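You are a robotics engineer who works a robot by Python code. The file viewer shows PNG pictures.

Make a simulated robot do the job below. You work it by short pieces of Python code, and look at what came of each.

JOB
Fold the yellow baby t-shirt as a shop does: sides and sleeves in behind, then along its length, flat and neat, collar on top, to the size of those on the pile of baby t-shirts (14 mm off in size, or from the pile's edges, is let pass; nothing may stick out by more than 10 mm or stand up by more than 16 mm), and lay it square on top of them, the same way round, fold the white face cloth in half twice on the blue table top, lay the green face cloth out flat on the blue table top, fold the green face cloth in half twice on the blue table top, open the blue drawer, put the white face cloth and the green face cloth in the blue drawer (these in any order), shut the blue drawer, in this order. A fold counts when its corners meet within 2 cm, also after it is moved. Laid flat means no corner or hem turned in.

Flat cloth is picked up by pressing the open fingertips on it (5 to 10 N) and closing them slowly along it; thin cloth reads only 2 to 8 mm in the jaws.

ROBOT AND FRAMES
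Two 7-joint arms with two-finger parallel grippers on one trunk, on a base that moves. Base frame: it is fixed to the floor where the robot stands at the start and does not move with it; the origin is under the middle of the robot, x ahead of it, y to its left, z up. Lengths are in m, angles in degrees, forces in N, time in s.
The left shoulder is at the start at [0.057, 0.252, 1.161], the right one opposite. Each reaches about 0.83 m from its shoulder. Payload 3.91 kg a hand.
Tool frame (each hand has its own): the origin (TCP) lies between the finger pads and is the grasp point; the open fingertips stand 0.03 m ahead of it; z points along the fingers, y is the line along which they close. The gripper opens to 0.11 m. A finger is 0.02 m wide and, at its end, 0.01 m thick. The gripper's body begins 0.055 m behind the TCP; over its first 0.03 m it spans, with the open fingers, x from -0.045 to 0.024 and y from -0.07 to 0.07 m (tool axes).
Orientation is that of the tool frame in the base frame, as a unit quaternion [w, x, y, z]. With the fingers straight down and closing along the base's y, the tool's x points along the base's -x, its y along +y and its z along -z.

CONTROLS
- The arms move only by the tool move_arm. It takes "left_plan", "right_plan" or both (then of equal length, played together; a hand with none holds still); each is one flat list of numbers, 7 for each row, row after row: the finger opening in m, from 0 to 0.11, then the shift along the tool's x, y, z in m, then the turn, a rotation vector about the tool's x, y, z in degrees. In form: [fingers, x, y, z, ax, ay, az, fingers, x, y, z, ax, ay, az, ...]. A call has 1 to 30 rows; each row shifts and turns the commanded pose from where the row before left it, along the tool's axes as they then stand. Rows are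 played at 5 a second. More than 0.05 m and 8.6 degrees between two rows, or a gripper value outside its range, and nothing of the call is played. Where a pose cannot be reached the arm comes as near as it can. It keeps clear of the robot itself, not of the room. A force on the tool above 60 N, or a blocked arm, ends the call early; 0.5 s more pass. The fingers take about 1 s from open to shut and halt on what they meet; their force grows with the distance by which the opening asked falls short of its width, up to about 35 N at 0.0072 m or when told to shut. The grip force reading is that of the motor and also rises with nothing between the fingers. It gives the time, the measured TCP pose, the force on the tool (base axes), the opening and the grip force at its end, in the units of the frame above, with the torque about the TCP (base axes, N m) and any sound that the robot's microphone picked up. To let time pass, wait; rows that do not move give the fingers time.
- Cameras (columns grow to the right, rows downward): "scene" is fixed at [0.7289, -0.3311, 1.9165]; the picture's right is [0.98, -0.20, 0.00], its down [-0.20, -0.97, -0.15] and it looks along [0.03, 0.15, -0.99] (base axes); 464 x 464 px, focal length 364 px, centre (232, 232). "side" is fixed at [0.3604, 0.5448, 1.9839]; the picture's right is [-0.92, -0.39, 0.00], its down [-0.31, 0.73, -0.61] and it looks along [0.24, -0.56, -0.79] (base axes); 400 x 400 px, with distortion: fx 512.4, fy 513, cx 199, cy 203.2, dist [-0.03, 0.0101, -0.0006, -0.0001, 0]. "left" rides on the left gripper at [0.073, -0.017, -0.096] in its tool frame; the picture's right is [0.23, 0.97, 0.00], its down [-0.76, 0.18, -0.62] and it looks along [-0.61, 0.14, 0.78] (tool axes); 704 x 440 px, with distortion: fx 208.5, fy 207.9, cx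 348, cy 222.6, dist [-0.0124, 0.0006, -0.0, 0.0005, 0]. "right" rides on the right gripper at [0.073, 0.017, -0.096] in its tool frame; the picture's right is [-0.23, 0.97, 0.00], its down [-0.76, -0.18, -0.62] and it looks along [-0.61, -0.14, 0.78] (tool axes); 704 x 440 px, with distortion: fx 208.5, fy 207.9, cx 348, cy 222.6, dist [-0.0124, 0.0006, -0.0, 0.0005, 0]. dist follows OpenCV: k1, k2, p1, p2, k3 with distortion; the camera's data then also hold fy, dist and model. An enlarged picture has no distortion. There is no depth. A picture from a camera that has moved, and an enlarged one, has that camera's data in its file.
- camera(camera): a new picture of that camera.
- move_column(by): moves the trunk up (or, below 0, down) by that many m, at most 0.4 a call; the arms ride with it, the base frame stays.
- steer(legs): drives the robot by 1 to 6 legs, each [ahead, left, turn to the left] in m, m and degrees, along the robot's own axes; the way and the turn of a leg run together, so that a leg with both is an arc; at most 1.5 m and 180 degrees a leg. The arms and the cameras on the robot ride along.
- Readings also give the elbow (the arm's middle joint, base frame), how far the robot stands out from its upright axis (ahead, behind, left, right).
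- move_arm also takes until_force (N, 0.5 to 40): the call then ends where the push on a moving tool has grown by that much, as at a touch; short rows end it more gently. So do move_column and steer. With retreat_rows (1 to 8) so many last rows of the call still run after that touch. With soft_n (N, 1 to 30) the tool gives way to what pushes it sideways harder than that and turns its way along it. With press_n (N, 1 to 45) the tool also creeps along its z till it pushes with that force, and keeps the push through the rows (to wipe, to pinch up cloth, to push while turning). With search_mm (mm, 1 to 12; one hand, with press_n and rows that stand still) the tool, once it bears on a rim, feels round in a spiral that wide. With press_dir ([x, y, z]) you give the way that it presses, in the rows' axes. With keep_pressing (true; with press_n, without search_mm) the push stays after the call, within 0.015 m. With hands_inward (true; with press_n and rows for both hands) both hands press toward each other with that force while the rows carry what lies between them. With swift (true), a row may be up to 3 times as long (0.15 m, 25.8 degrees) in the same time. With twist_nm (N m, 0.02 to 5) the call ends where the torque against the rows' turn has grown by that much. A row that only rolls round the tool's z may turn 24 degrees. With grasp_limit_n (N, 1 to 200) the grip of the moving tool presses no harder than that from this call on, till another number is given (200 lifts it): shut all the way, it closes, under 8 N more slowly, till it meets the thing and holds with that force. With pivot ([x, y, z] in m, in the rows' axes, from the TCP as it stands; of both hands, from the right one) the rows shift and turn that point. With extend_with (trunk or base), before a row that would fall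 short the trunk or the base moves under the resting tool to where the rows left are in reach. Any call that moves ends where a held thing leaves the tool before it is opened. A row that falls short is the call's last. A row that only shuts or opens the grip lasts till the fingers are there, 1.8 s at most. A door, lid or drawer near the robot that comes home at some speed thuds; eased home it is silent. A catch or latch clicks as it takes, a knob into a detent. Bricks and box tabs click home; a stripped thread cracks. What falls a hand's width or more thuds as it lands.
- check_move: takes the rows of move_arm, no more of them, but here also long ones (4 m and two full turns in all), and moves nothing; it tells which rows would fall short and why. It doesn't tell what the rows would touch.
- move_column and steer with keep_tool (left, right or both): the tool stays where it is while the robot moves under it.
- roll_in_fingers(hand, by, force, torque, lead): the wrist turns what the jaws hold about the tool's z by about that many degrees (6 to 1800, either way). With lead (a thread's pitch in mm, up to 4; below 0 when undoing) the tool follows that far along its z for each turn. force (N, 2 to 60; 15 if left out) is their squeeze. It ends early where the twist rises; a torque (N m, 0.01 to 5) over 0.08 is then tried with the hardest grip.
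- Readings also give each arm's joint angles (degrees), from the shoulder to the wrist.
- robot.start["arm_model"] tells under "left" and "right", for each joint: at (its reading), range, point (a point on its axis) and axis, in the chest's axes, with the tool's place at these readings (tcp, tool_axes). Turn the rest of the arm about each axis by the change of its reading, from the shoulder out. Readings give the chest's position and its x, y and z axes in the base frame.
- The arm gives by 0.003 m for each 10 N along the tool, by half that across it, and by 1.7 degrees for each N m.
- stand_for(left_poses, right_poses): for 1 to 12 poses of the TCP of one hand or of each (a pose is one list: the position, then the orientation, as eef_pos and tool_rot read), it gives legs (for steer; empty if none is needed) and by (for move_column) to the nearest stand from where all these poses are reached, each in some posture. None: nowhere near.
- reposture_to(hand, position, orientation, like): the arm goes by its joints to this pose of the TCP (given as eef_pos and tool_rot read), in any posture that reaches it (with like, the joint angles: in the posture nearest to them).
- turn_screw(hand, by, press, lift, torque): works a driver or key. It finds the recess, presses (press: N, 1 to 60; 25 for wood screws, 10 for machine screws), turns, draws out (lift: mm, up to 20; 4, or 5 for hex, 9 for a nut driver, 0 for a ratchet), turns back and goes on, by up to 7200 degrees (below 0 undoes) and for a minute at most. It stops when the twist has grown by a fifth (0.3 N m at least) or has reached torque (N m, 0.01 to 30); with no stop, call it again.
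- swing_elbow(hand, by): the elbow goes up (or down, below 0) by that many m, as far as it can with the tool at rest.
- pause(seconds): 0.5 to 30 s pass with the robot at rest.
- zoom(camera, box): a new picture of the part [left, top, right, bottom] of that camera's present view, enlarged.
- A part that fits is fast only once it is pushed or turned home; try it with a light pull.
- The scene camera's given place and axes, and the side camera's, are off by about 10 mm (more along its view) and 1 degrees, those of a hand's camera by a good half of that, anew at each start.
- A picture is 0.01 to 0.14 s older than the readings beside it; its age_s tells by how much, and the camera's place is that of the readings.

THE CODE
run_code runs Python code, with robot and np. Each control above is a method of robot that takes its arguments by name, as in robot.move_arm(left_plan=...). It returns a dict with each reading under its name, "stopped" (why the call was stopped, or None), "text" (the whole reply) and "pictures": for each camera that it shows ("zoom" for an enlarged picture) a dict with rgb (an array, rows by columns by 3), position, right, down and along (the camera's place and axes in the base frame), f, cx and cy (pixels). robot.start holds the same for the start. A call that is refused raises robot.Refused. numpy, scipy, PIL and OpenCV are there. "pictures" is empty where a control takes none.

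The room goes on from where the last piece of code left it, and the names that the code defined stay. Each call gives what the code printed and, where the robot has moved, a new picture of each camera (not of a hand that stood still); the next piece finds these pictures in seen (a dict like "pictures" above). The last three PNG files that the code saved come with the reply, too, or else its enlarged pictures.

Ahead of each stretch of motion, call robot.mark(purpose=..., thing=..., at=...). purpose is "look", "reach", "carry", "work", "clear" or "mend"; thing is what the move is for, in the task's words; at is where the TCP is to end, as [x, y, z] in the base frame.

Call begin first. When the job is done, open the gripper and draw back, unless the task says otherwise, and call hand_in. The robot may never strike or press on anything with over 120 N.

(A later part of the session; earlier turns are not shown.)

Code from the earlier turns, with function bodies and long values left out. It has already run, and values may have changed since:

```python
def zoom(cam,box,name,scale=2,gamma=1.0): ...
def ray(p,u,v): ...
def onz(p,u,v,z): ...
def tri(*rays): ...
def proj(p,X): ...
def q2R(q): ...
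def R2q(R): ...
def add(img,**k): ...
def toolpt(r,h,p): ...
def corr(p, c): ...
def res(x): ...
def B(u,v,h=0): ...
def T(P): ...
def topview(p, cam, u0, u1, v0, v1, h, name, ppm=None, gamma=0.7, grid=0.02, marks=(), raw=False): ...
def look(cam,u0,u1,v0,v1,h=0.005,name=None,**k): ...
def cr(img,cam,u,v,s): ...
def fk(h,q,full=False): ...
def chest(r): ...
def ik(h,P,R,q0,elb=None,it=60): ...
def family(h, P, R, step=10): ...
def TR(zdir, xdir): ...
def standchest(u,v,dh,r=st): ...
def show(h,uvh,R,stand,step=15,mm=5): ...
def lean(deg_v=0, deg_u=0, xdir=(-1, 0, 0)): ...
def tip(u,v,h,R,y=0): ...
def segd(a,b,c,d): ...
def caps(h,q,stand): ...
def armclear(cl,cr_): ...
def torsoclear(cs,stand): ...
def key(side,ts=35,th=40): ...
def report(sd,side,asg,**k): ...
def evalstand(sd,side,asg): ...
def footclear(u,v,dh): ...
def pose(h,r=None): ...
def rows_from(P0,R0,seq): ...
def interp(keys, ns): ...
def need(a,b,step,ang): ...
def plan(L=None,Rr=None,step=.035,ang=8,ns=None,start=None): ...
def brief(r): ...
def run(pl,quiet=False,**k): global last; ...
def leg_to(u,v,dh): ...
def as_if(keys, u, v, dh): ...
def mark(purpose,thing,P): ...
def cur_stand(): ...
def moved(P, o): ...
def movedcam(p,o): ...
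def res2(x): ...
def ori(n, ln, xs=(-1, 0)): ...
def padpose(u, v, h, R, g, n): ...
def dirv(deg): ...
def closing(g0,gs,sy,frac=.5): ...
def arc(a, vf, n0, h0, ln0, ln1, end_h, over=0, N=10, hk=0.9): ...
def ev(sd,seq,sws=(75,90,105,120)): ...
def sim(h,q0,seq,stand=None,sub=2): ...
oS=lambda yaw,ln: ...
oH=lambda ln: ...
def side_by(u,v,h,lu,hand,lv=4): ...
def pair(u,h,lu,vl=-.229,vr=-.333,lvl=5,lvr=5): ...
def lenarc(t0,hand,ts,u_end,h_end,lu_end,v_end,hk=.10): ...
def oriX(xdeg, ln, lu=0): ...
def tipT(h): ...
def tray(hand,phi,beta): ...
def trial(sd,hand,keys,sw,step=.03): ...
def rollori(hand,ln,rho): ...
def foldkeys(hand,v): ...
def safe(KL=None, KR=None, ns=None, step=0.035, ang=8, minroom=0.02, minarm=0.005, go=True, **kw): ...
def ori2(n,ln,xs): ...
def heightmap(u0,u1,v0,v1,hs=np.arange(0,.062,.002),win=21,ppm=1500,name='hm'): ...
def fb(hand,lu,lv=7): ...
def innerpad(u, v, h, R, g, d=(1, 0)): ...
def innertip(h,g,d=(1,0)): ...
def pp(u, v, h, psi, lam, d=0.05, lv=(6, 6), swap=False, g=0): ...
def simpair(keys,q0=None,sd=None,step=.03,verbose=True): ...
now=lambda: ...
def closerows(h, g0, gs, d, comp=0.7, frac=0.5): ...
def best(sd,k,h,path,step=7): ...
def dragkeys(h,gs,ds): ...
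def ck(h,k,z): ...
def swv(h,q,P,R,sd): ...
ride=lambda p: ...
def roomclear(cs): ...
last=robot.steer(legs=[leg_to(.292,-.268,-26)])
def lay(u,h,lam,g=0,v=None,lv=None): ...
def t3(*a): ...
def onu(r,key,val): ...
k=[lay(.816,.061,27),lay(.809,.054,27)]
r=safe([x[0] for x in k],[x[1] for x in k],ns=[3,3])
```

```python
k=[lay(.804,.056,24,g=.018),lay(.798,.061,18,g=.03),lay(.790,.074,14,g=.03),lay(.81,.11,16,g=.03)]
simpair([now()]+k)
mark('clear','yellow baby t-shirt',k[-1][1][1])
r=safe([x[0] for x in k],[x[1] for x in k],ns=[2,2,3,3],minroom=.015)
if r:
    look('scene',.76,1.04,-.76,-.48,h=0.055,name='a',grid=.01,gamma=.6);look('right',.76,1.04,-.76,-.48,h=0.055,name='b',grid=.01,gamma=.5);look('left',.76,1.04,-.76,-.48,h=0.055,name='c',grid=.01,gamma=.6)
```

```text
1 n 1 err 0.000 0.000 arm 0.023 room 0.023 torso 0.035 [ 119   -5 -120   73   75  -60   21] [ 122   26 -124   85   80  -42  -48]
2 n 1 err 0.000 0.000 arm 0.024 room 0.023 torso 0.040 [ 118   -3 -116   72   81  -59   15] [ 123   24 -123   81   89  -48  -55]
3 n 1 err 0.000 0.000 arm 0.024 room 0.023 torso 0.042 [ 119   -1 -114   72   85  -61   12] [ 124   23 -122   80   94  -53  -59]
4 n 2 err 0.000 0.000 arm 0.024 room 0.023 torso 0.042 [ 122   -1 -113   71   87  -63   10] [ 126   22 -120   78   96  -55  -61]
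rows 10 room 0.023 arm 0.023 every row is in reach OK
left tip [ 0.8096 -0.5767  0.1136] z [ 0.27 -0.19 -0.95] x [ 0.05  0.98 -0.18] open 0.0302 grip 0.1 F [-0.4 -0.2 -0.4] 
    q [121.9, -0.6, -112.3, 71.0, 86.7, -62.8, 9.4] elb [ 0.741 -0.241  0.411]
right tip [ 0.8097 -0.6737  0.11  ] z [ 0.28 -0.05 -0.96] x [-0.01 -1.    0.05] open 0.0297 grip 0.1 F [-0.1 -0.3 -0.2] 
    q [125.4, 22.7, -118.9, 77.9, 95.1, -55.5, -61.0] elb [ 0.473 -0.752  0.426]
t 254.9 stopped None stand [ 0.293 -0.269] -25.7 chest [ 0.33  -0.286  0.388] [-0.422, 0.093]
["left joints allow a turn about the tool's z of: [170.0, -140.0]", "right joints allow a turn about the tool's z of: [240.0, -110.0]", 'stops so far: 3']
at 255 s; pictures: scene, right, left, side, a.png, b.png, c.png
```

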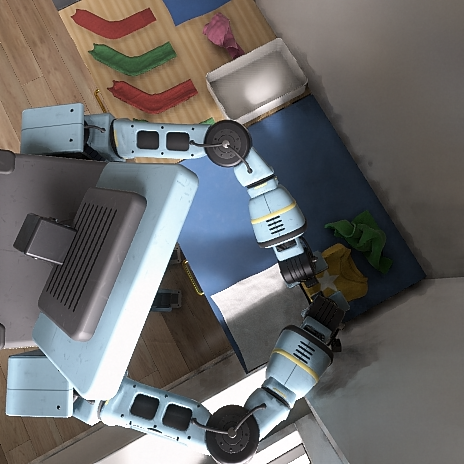

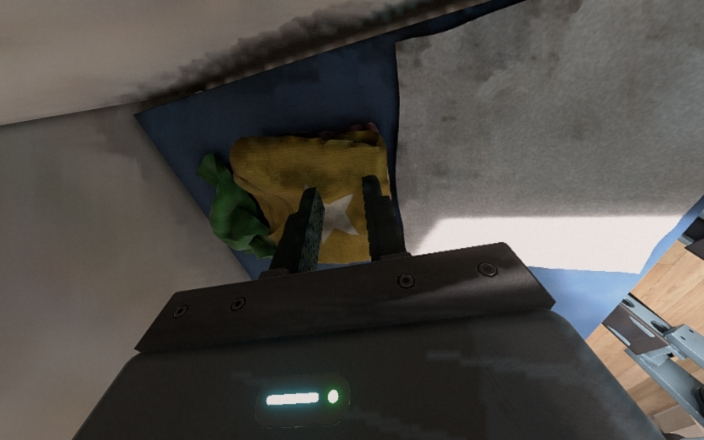

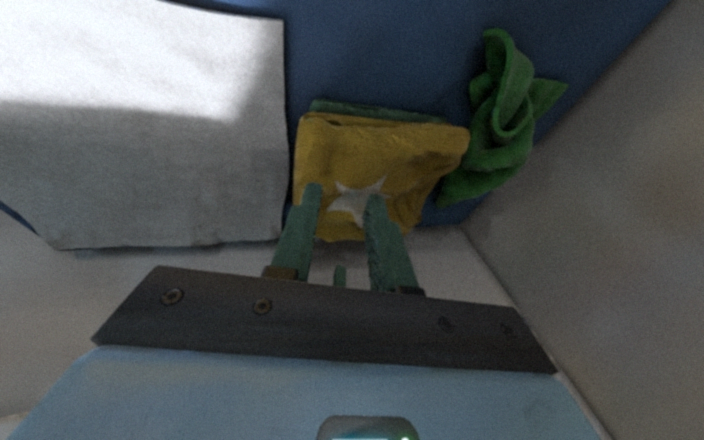

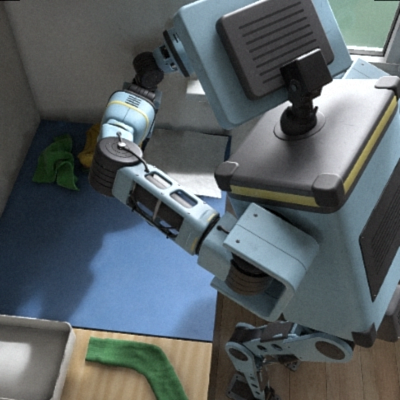

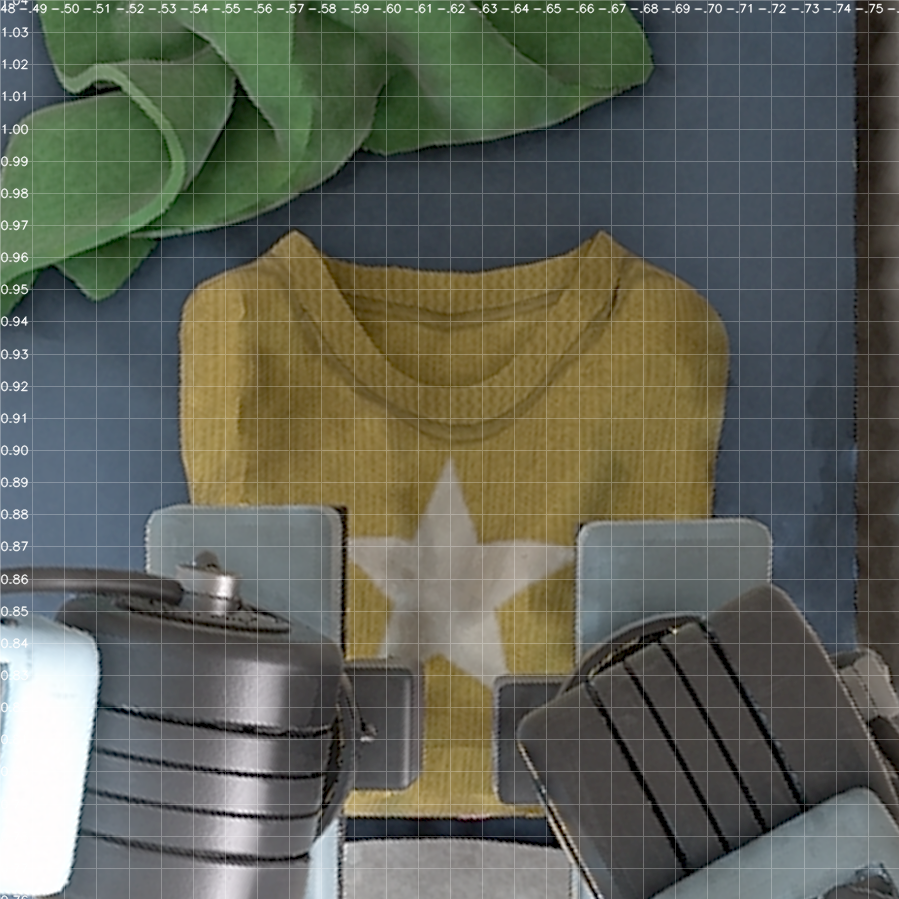

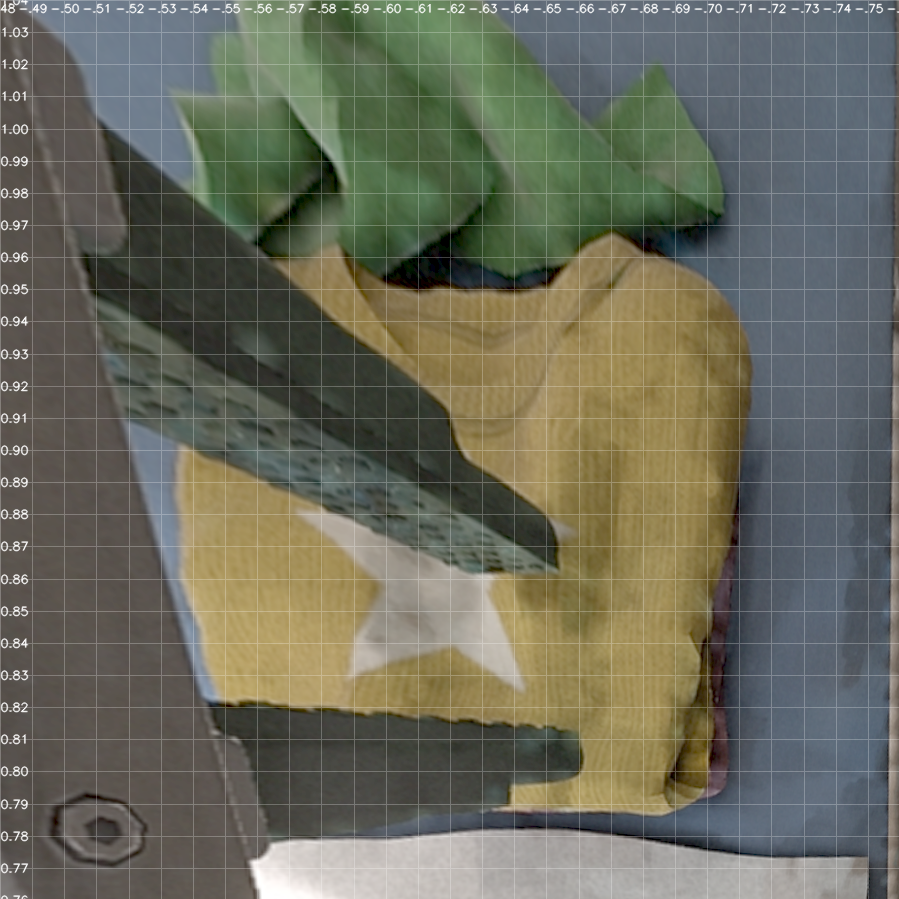

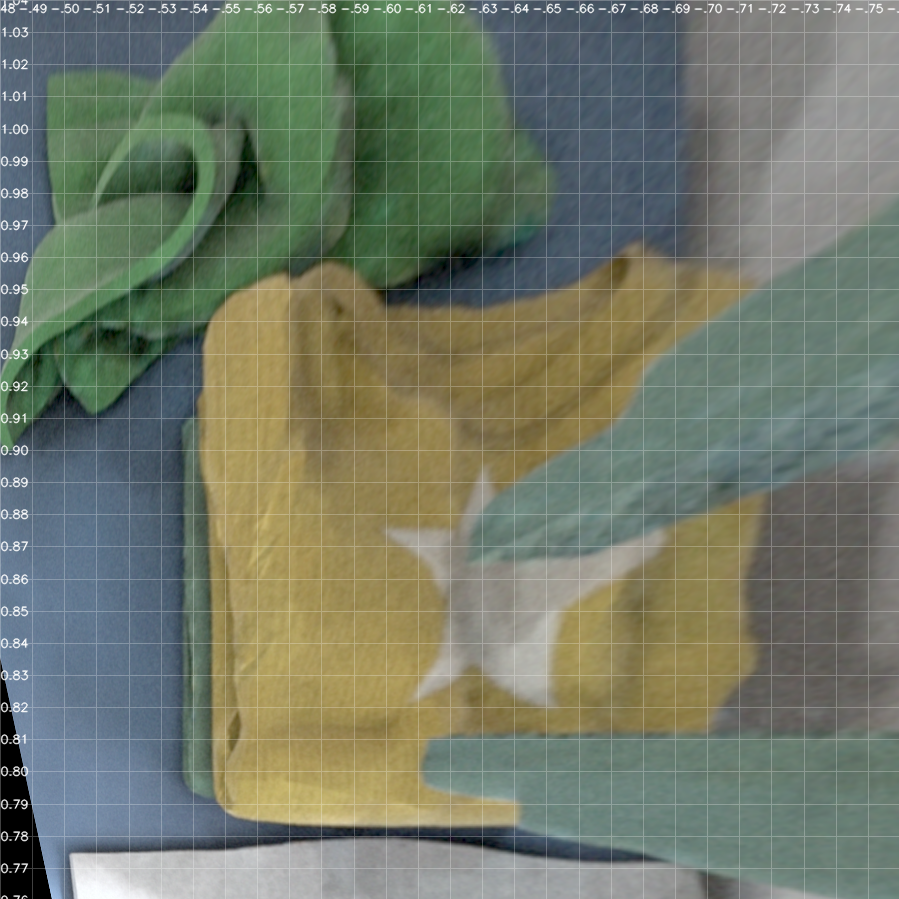

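```python
RL=lean(2,-24,(0,1,0));RR=lean(19,-30,(0,-1,0))
def lowc(h,P,R,g=.002):
    pts=[T(P+R@np.array([x,y,.03])) for x in(-.01,.01) for y in(-.01-g/2,.01+g/2)];return np.round(pts,3).tolist()
kl=[(.01,*tip(.885,-.535,.105,RL)),(.002,*tip(.925,-.517,.085,RL)),(.002,*tip(.932,-.519,.056,RL))]
kr=[(.01,*tip(.885,-.705,.105,lean(14,-27,(0,-1,0)))),(.002,*tip(.925,-.724,.085,RR)),(.002,*tip(.932,-.726,.054,RR))]
simpair([now()]+list(zip(kl,kr)))
print(lowc('left',*kl[-1][1:]),lowc('right',*kr[-1][1:]))
for p in kr: print('cam',T(p[1]+p[2]@np.array([.097,.017,-.105])).round(3),T(p[1]+p[2]@np.array([.093,.017,-.085])).round(3))
safe(kl,kr,ns=[4,3,3],go=False)
```

```text
1 n 3 err 0.000 0.000 arm 0.029 room 0.025 torso 0.042 [ 122   -1 -118   63   84  -67    4] [ 122   14 -122   64   84  -48  -55]
2 n 2 err 0.000 0.000 arm 0.046 room 0.040 torso 0.047 [ 118    1 -119   58   84  -64   -2] [ 116    7 -122   47   84  -45  -59]
3 n 2 err 0.000 0.000 arm 0.053 room 0.038 torso 0.047 [ 115   -1 -119   52   83  -62   -4] [ 111    4 -122   38   85  -43  -63]
[[0.922, -0.529, 0.052], [0.942, -0.529, 0.061], [0.922, -0.509, 0.051], [0.942, -0.509, 0.06]] [[0.943, -0.716, 0.057], [0.924, -0.716, 0.046], [0.94, -0.736, 0.062], [0.921, -0.736, 0.051]]
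cam [ 0.8   -0.77   0.233] [ 0.81  -0.771  0.215]
cam [ 0.832 -0.778  0.213] [ 0.842 -0.78   0.195]
cam [ 0.839 -0.78   0.182] [ 0.849 -0.782  0.164]
rows 10 room 0.024 arm 0.029 every row is in reach OK
{'left': array([ 115.,   -1., -119.,   52.,   83.,  -62.,   -4.]), 'right': array([ 111.,    4., -122.,   38.,   85.,  -43.,  -63.])}
at 255 s; pictures: scene, side
```

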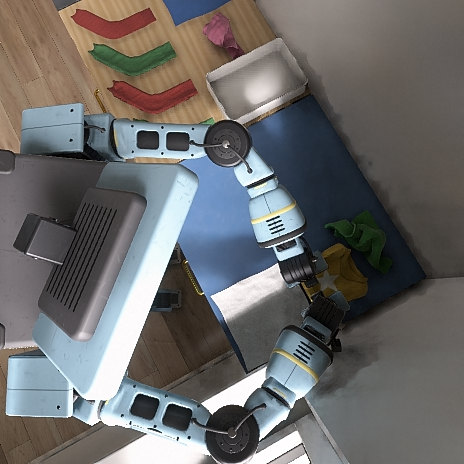

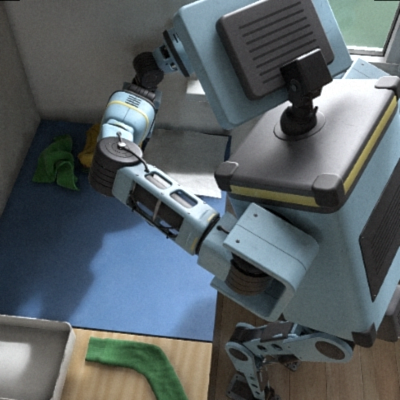

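```python
def lowroom(h,q,sd=None): return roomclear(caps(h,q,sd or cur_stand())[3:5])
RL=lean(9,-24,(0,1,0));RR=lean(-12,-28,(-1,0,0))
rp=lambda u,v,h,R=RR,g=.11:innerpad(u,v,h,R,g,(0,-1))
kl=[(.01,*tip(.86,-.52,.11,RL)),(.002,*tip(.92,-.515,.088,RL)),(.002,*tip(.932,-.520,.056,RL))]
kr=[(.06,*tip(.86,-.655,.115,lean(0,-24,(-1,-1,0)))),rp(.92,-.717,.085),rp(.93,-.716,.052)]
q=simpair([now()]+list(zip(kl,kr)))
sq=interp([now()[1]]+kr,[7,7,3]);print([round(lowroom('right',a[0]),3) for a in sim('right',last['right_joint angles'],sq)])
P,R=kr[-1][1:];print('inner finger',T(P+R@np.array([0,.055,.03])).round(3),T(P+R@np.array([0,-.055,.03])).round(3),'cam',T(P+R@np.array([.097,.017,-.095])).round(3),'body',[T(P+R@np.array([0,y,-.055])).round(3) for y in(-.07,.07)])
safe(kl,kr,ns=[7,7,3],go=False)
```

```text
1 n 6 err 0.000 0.000 arm 0.032 room 0.024 torso 0.046 [ 125    6 -118   80   79  -62   14] [ 123   19 -118   71   95  -48  -20]
2 n 7 err 0.000 0.000 arm 0.047 room 0.021 torso 0.060 [ 120    6 -118   67   81  -58    2] [ 112   11 -108   43  113  -48    2]
3 n 2 err 0.000 0.000 arm 0.057 room 0.021 torso 0.059 [ 116    4 -119   60   80  -55   -1] [ 107    6 -106   31  115  -48   -5]
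[np.float64(0.016), np.float64(0.022), np.float64(0.029), np.float64(0.035), np.float64(0.042), np.float64(0.048), np.float64(0.054), np.float64(0.047), np.float64(0.039), np.float64(0.031), np.float64(0.024), np.float64(0.018), np.float64(0.014), np.float64(0.012), np.float64(0.011), np.float64(0.012), np.float64(0.013)]
inner finger [ 0.93  -0.608  0.075] [ 0.93  -0.716  0.052] cam [ 0.786 -0.659  0.132] body [array([ 0.891, -0.746,  0.123]), array([ 0.891, -0.609,  0.152])]
rows 17 room 0.021 arm 0.031 every row is in reach OK
{'left': array([ 116.,    4., -119.,   60.,   80.,  -55.,   -1.]), 'right': array([ 107.,    6., -106.,   31.,  115.,  -48.,   -5.])}
at 255 s; pictures: scene, side
```

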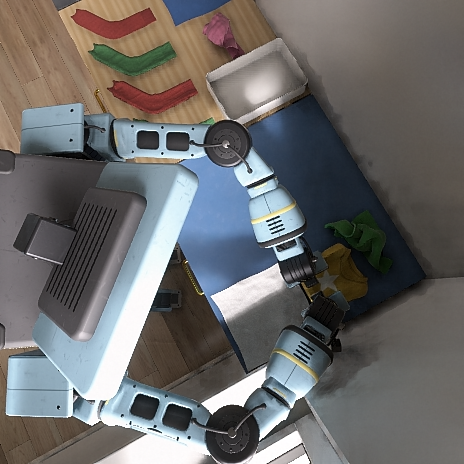

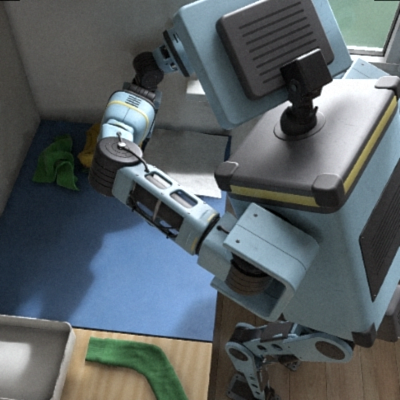

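```python
RR=lean(-11.5,-30,(-1,0,0));kr=[(.06,*tip(.86,-.655,.115,lean(0,-24,(-1,-1,0)))),rp(.92,-.716,.085,RR),rp(.928,-.716,.053,RR)]
mark('reach','yellow baby t-shirt',kr[-1][1])
r=safe(kl,kr,ns=[7,7,3])
if r:
    look('scene',.76,1.04,-.76,-.48,h=0.055,name='a',grid=.01,gamma=.6);look('right',.80,1.0,-.76,-.56,h=0.052,name='b',grid=.01,gamma=.5);look('left',.80,1.0,-.68,-.48,h=0.055,name='c',grid=.01,gamma=.6)
```

```text
rows 17 room 0.020 arm 0.031 every row is in reach OK
left tip [ 0.9321 -0.5201  0.0564] z [ 0.4  -0.15 -0.9 ] x [ 0.06  0.99 -0.13] open 0.0 grip 25.8 F [-1.4  0.2  0.4] 
    q [115.7, 4.0, -119.2, 59.9, 80.2, -54.6, -0.7] elb [ 0.756 -0.216  0.373]
right tip [ 0.928  -0.6628  0.0642] z [ 0.5   0.18 -0.85] x [-0.87  0.1  -0.49] open 0.1095 grip 0.0 F [-0.1 -0.3 -0.2] 
    q [107.7, 9.2, -106.9, 38.7, 112.4, -43.6, -0.7] elb [ 0.522 -0.687  0.332]
t 258.8 stopped None stand [ 0.293 -0.269] -25.7 chest [ 0.33  -0.286  0.388] [-0.422, 0.093]
["left joints allow a turn about the tool's z of: [170.0, -180.0]", "right joints allow a turn about the tool's z of: [180.0, -170.0]", 'stops so far: 3']
at 259 s; pictures: scene, right, left, side, a.png, b.png, c.png
```

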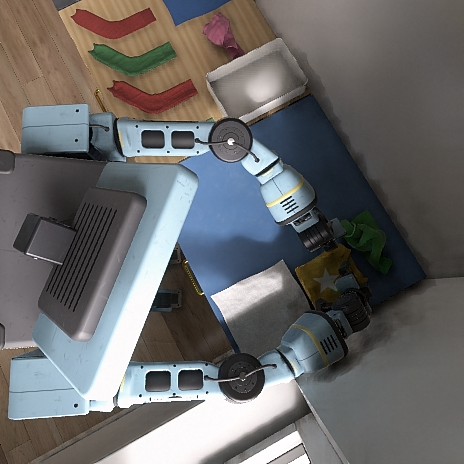

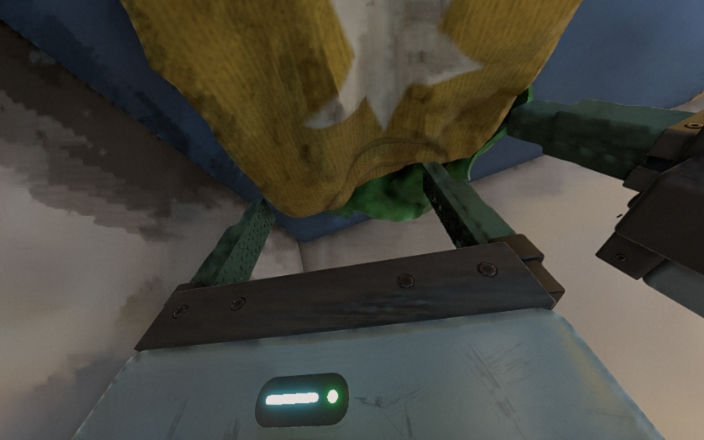

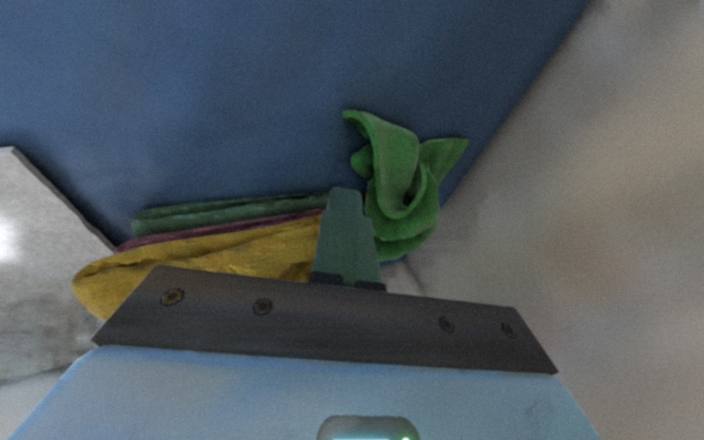

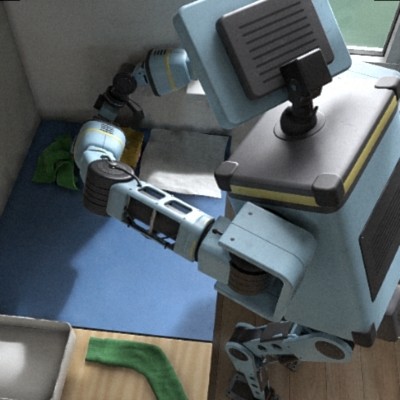

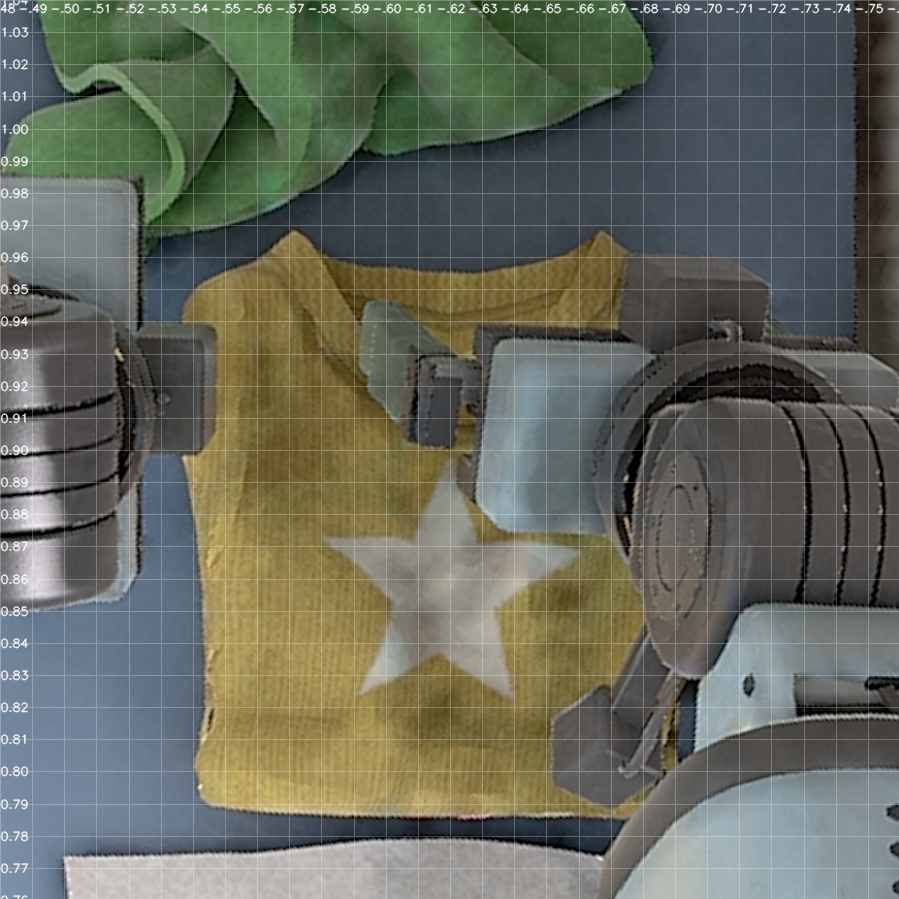

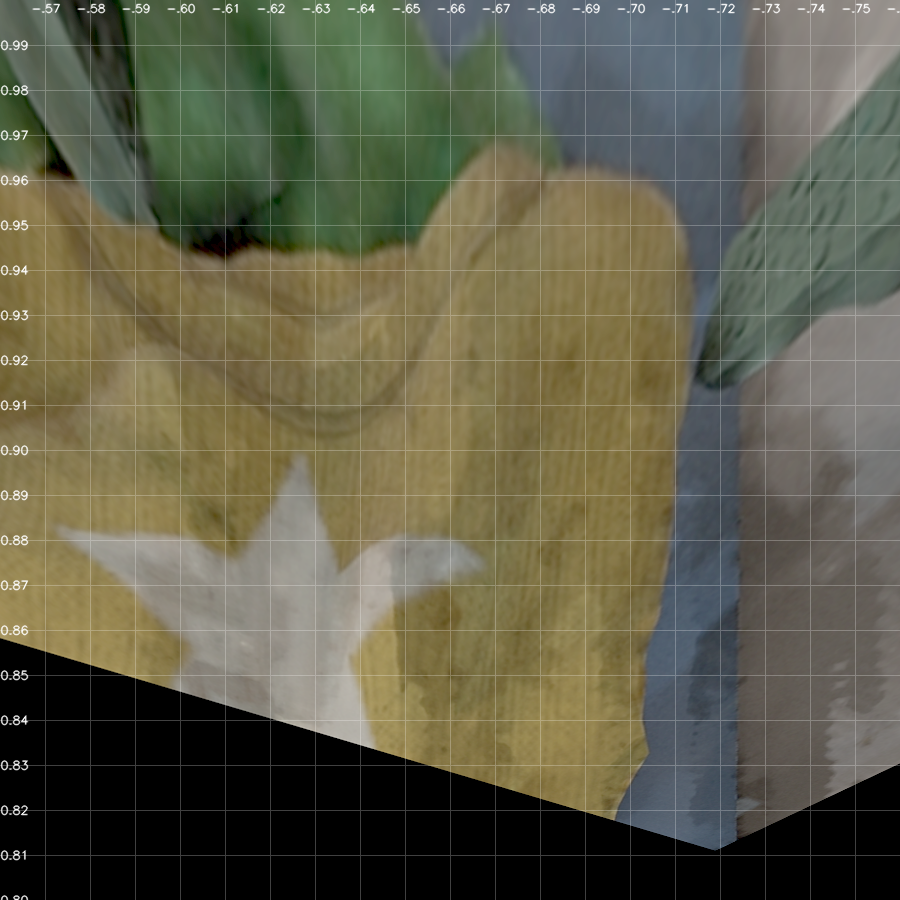

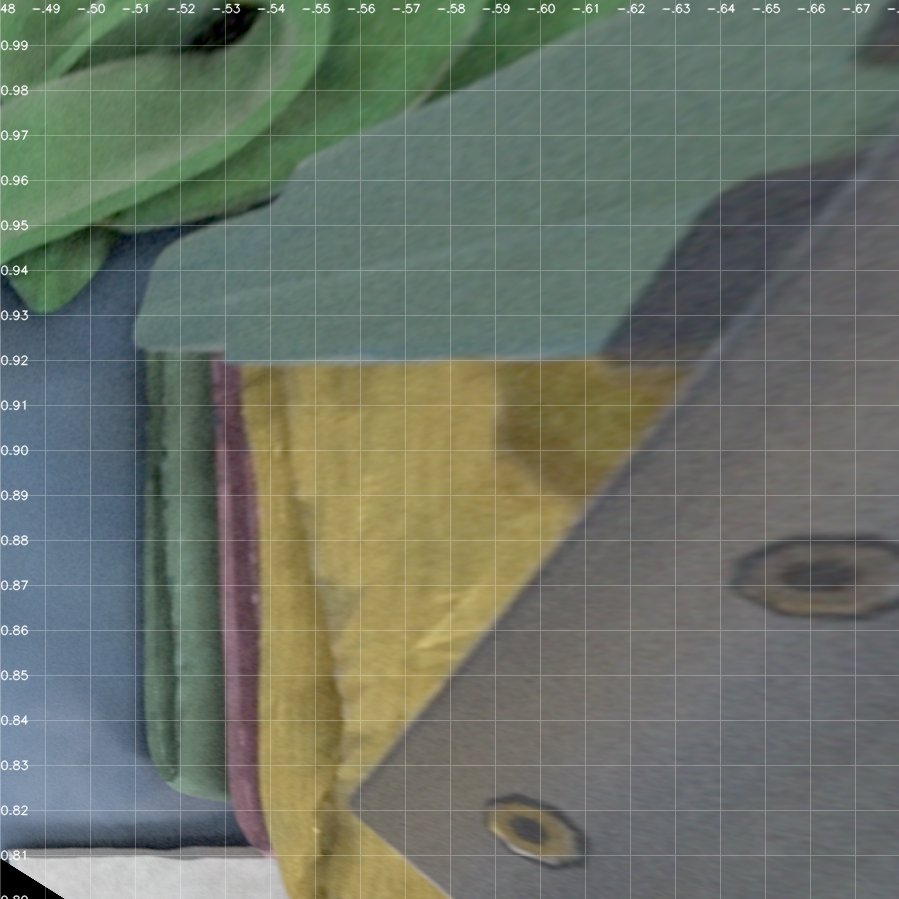

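```python
kl=[(0,*tip(.931,-.532,.056,RL)),(0,*tip(.930,-.551,.048,RL))]
kr=[rp(.927,-.713,.053,RR),rp(.926,-.698,.045,RR)]
mark('work','yellow baby t-shirt',kr[-1][1])
r=safe(kl,kr,ns=[2,6],minroom=.015)
if r:
    look('scene',.76,1.04,-.76,-.48,h=0.055,name='a',grid=.01,gamma=.6);zoom('right',[180,0,580,250],'b',scale=1,gamma=.5);zoom('left',[60,140,420,330],'c',scale=1,gamma=.6)
```

```text
rows 8 room 0.026 arm 0.007 every row is in reach OK
left tip [ 0.9303 -0.5506  0.0476] z [ 0.4  -0.14 -0.91] x [ 0.05  0.99 -0.12] open 0.0 grip 25.6 F [-1.2  0.4  0.5] 
    q [111.8, -2.9, -117.2, 47.6, 82.2, -56.2, -6.1] elb [ 0.734 -0.251  0.351]
right tip [ 0.9261 -0.6448  0.0569] z [ 0.49  0.18 -0.85] x [-0.87  0.1  -0.48] open 0.1095 grip 0.7 F [ 0.1 -0.3  0. ] 
    q [107.7, 8.9, -108.0, 41.6, 110.5, -42.3, 3.3] elb [ 0.522 -0.686  0.332]
t 260.7 stopped None stand [ 0.293 -0.269] -25.7 chest [ 0.33  -0.286  0.388] [-0.422, 0.093]
["left joints allow a turn about the tool's z of: [160.0, -180.0]", "right joints allow a turn about the tool's z of: [180.0, -170.0]", 'stops so far: 3']
at 261 s; pictures: scene, right, left, side, a.png, b.png, c.png
```

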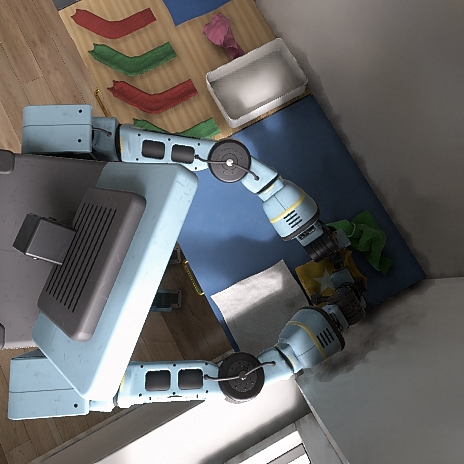

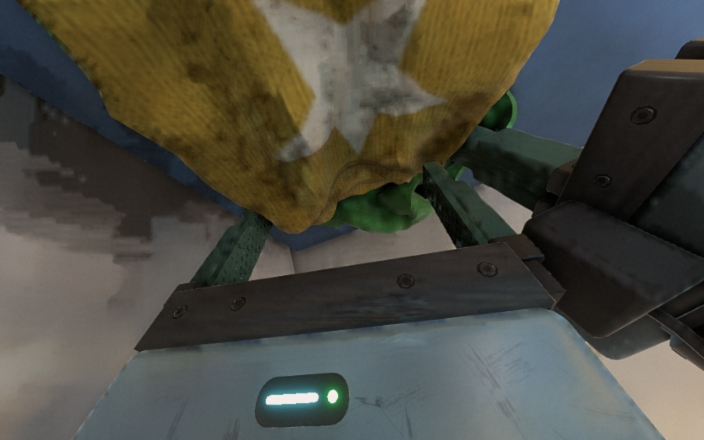

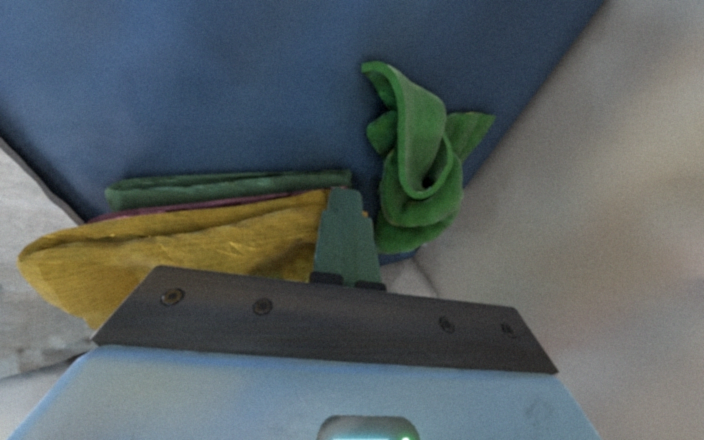

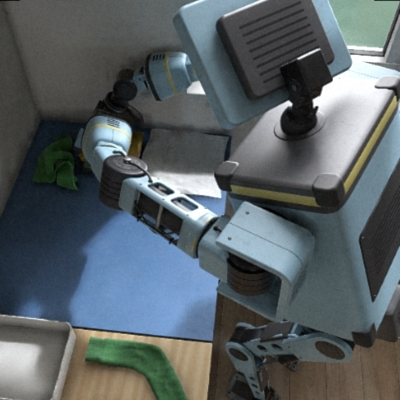

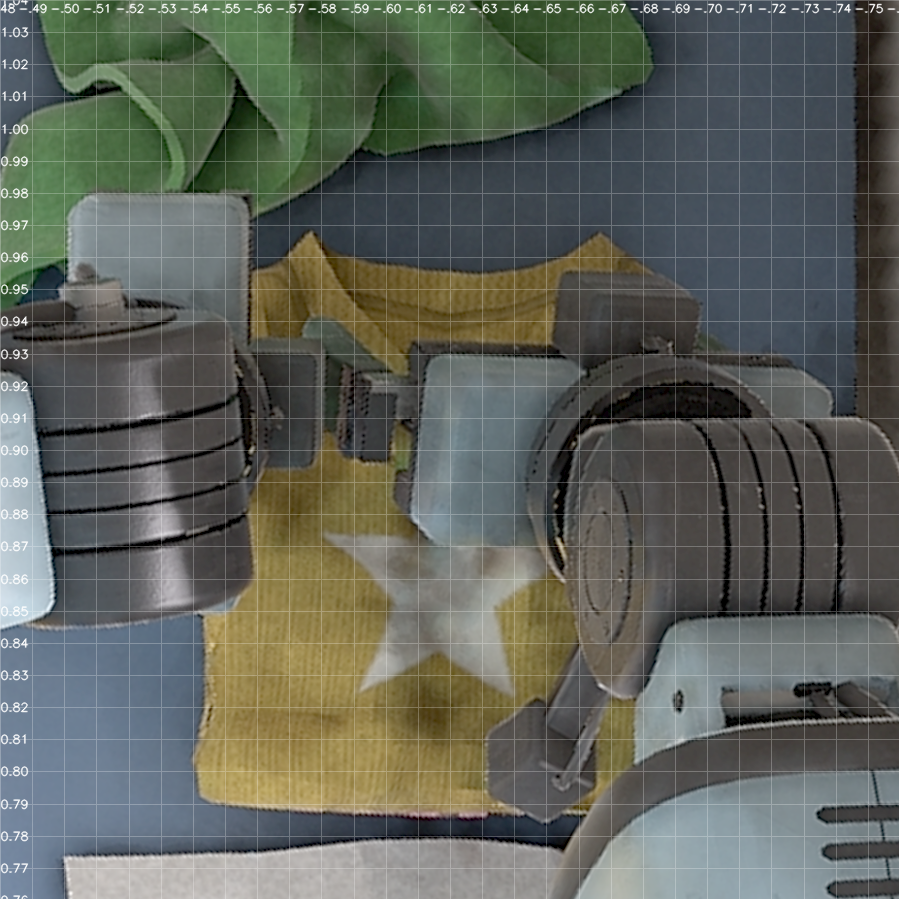

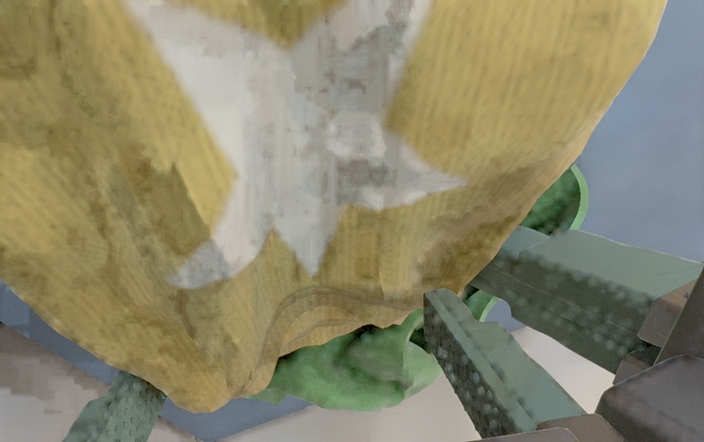

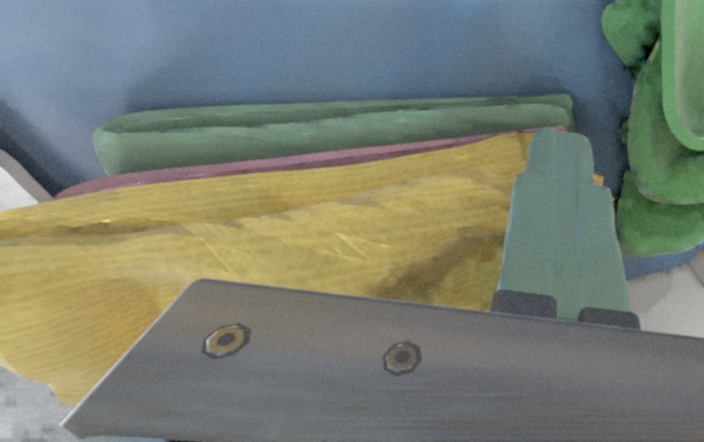

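```python
kl=[(0,*tip(.930,-.533,.047,RL)),(0,*tip(.932,-.515,.056,RL))]
kr=[rp(.926,-.712,.045,RR),rp(.928,-.717,.053,RR)]
mark('work','yellow baby t-shirt',kr[-1][1])
r=safe(kl,kr,ns=[3,2],minroom=.015)
if r:
    look('scene',.76,1.04,-.76,-.48,h=0.055,name='a',grid=.01,gamma=.6);look('right',.80,1.0,-.76,-.56,h=0.052,name='b',grid=.01,gamma=.5);look('left',.80,1.0,-.68,-.48,h=0.055,name='c',grid=.01,gamma=.6)
```

```text
rows 5 room 0.024 arm 0.018 every row is in reach OK
left tip [ 0.9316 -0.5152  0.0561] z [ 0.4  -0.14 -0.91] x [ 0.06  0.99 -0.13] open 0.0 grip 25.6 F [-1.2  0.5  0.3] 
    q [116.3, 4.7, -119.6, 61.1, 80.8, -54.8, -0.2] elb [ 0.758 -0.213  0.375]
right tip [ 0.9282 -0.6622  0.0633] z [ 0.5   0.17 -0.85] x [-0.87  0.1  -0.49] open 0.1095 grip 0.0 F [ 0.  -0.2 -0.4] 
    q [107.6, 9.4, -106.0, 39.1, 111.1, -43.8, -0.2] elb [ 0.522 -0.688  0.331]
t 262.2 stopped None stand [ 0.293 -0.268] -25.7 chest [ 0.33  -0.286  0.387] [-0.422, 0.093]
["left joints allow a turn about the tool's z of: [170.0, -180.0]", "right joints allow a turn about the tool's z of: [180.0, -170.0]", 'stops so far: 3']
at 262 s; pictures: scene, right, left, side, a.png, b.png, c.png
```

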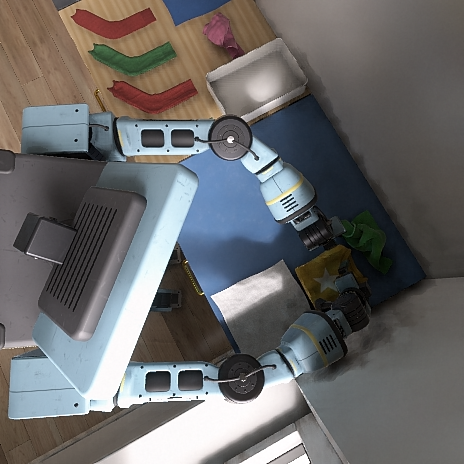

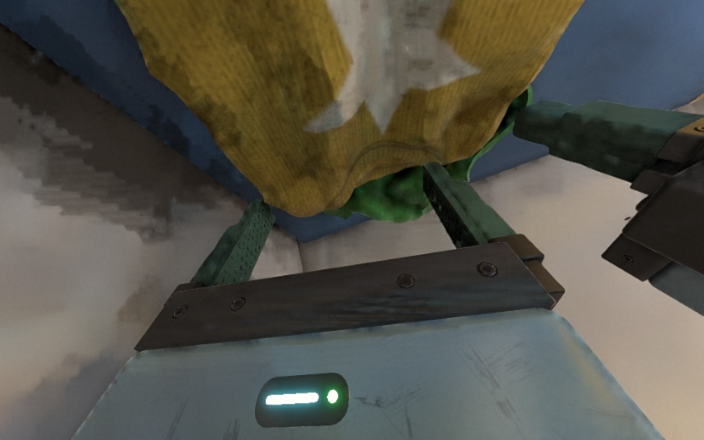

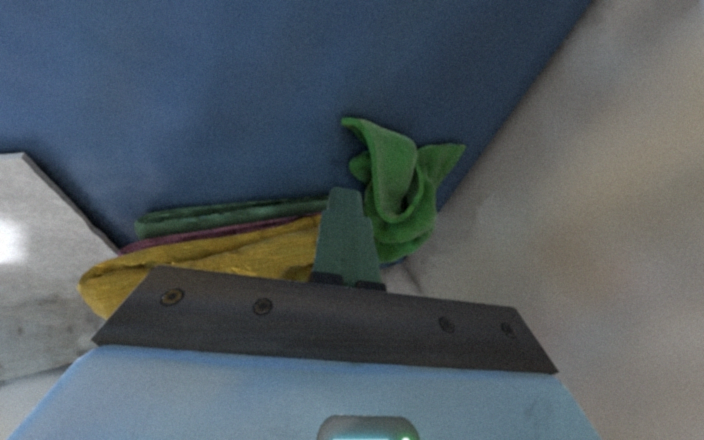

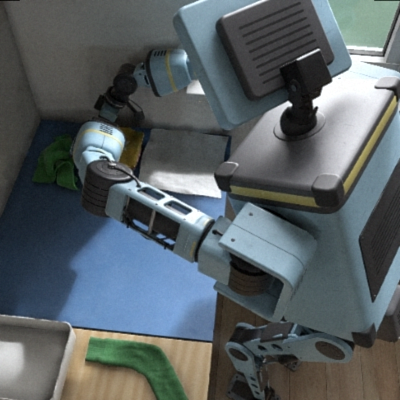

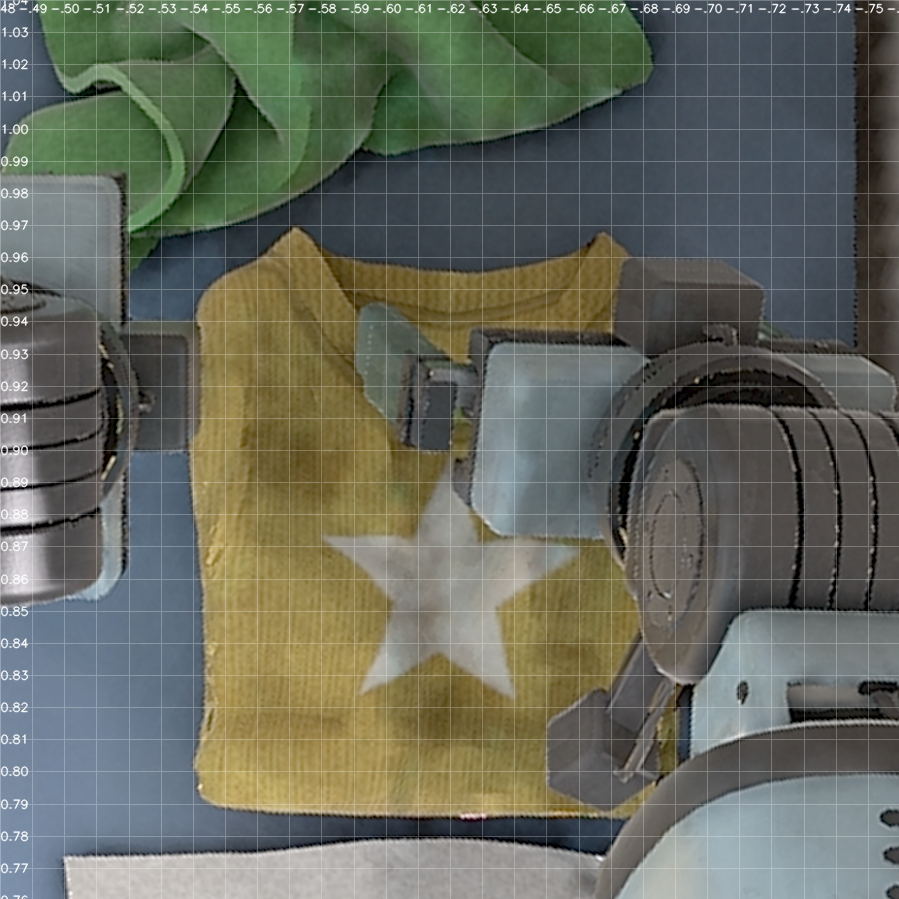

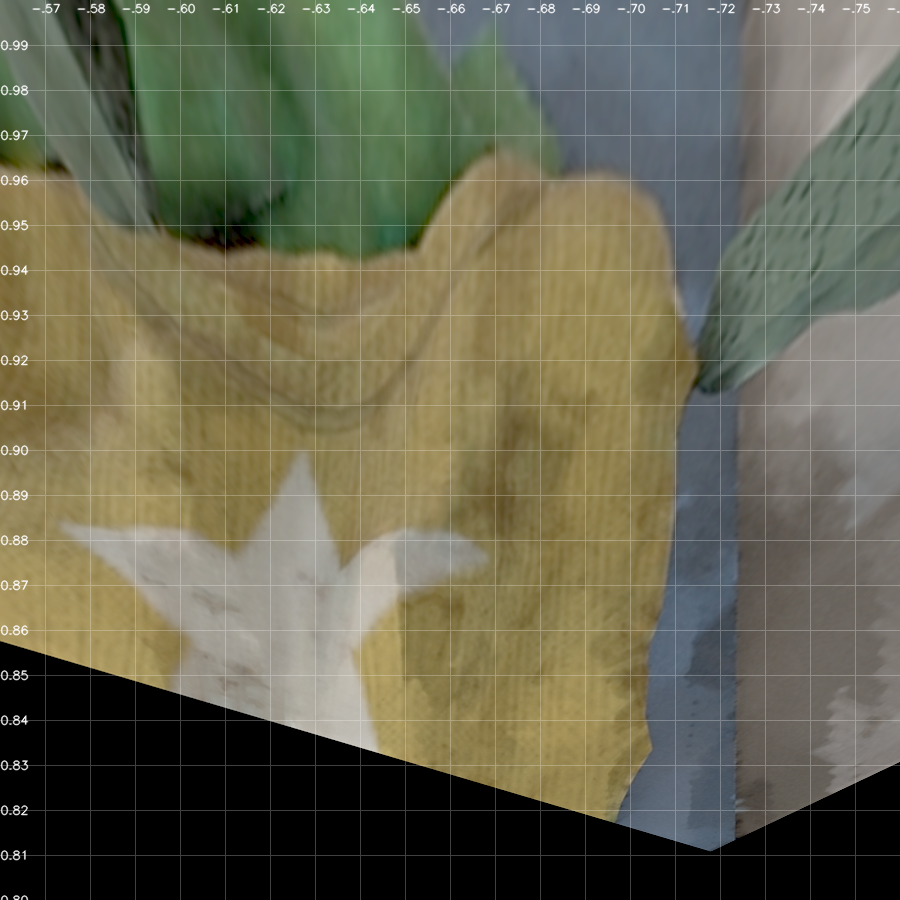

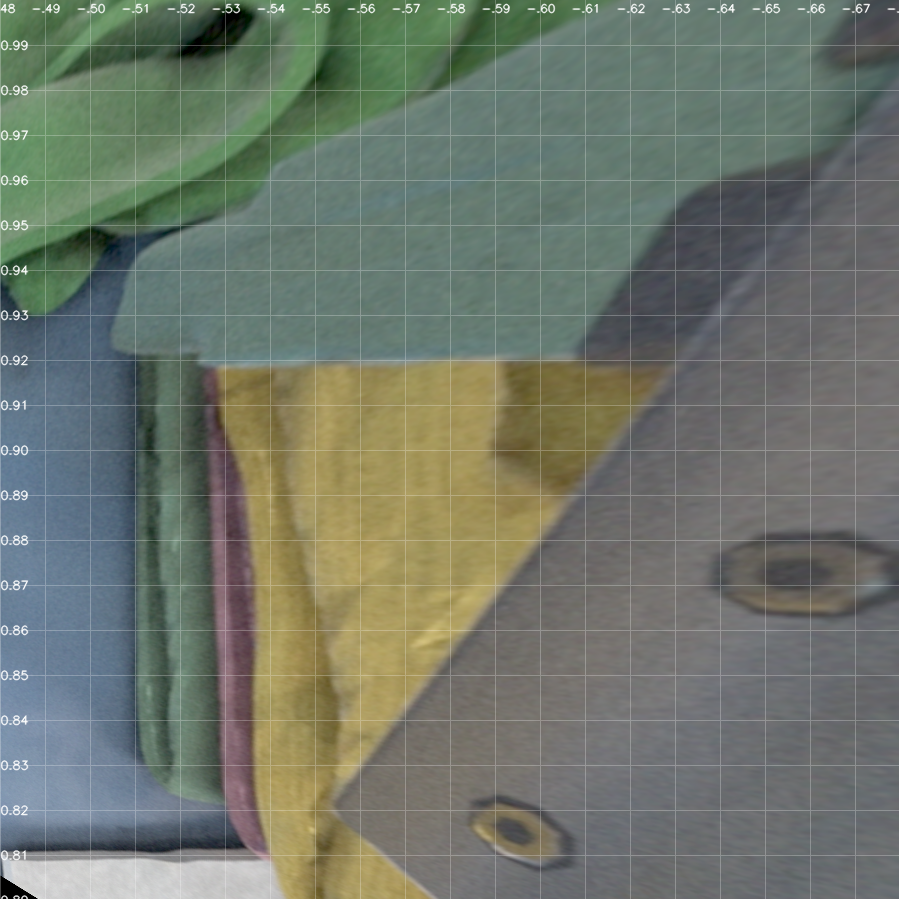

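```python
Rr=lambda l:lean(-l,-30,(-1,0,0))
kr=[rp(.926,-.713,.049,Rr(12)),rp(.924,-.700,.0435,Rr(14.5)),rp(.924,-.685,.043,Rr(17))]
mark('work','yellow baby t-shirt',kr[-1][1])
r=safe(None,kr,ns=[2,4,4],minroom=.012)
if r:
    look('scene',.76,1.04,-.76,-.48,h=0.055,name='a',grid=.01,gamma=.6);zoom('right',[180,0,580,250],'b',scale=1,gamma=.5)
kr=[rp(.924,-.689,.051,Rr(16)),rp(.925,-.704,.060,Rr(13)),rp(.926,-.716,.072,Rr(11))]
if r: r=safe(None,kr,ns=[2,3,3],minroom=.012)
if r: look('right',.80,1.0,-.76,-.56,h=0.052,name='c',grid=.01,gamma=.5)
```

```text
rows 10 room 0.025 arm 0.042 every row is in reach OK
left tip [ 0.9318 -0.5152  0.0562] z [ 0.4  -0.14 -0.91] x [ 0.06  0.99 -0.13] open 0.0 grip 26.1 F [-1.   0.   0.6] 
    q [116.4, 4.7, -119.6, 61.1, 80.8, -54.9, -0.2] elb [ 0.758 -0.213  0.375]
right tip [ 0.9243 -0.6329  0.0598] z [ 0.48  0.25 -0.84] x [-0.88  0.14 -0.46] open 0.1095 grip 0.2 F [ 0.1 -0.4  0. ] 
    q [107.4, 9.1, -106.3, 40.8, 115.8, -43.9, 0.7] elb [ 0.522 -0.687  0.329]
t 264.5 stopped None stand [ 0.293 -0.269] -25.7 chest [ 0.33  -0.286  0.387] [-0.422, 0.093]
["right joints allow a turn about the tool's z of: [180.0, -170.0]", 'stops so far: 3']
rows 8 room 0.027 arm 0.042 every row is in reach OK
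left tip [ 0.9317 -0.5151  0.0563] z [ 0.4  -0.14 -0.91] x [ 0.06  0.99 -0.13] open 0.0 grip 25.9 F [-1.1 -0.1  0.5] 
    q [116.4, 4.7, -119.6, 61.1, 80.8, -54.9, -0.2] elb [ 0.758 -0.213  0.375]
right tip [ 0.9256 -0.6618  0.0819] z [ 0.49  0.17 -0.85] x [-0.87  0.09 -0.48] open 0.1095 grip 0.0 F [ 0.  -0.2 -0.4] 
    q [110.6, 10.9, -108.2, 42.9, 111.8, -44.2, 2.5] elb [ 0.519 -0.697  0.347]
t 266.9 stopped None stand [ 0.293 -0.269] -25.7 chest [ 0.33  -0.286  0.387] [-0.422, 0.093]
["right joints allow a turn about the tool's z of: [180.0, -170.0]", 'stops so far: 3']
at 267 s; pictures: scene, right, side, a.png, b.png, c.png
```

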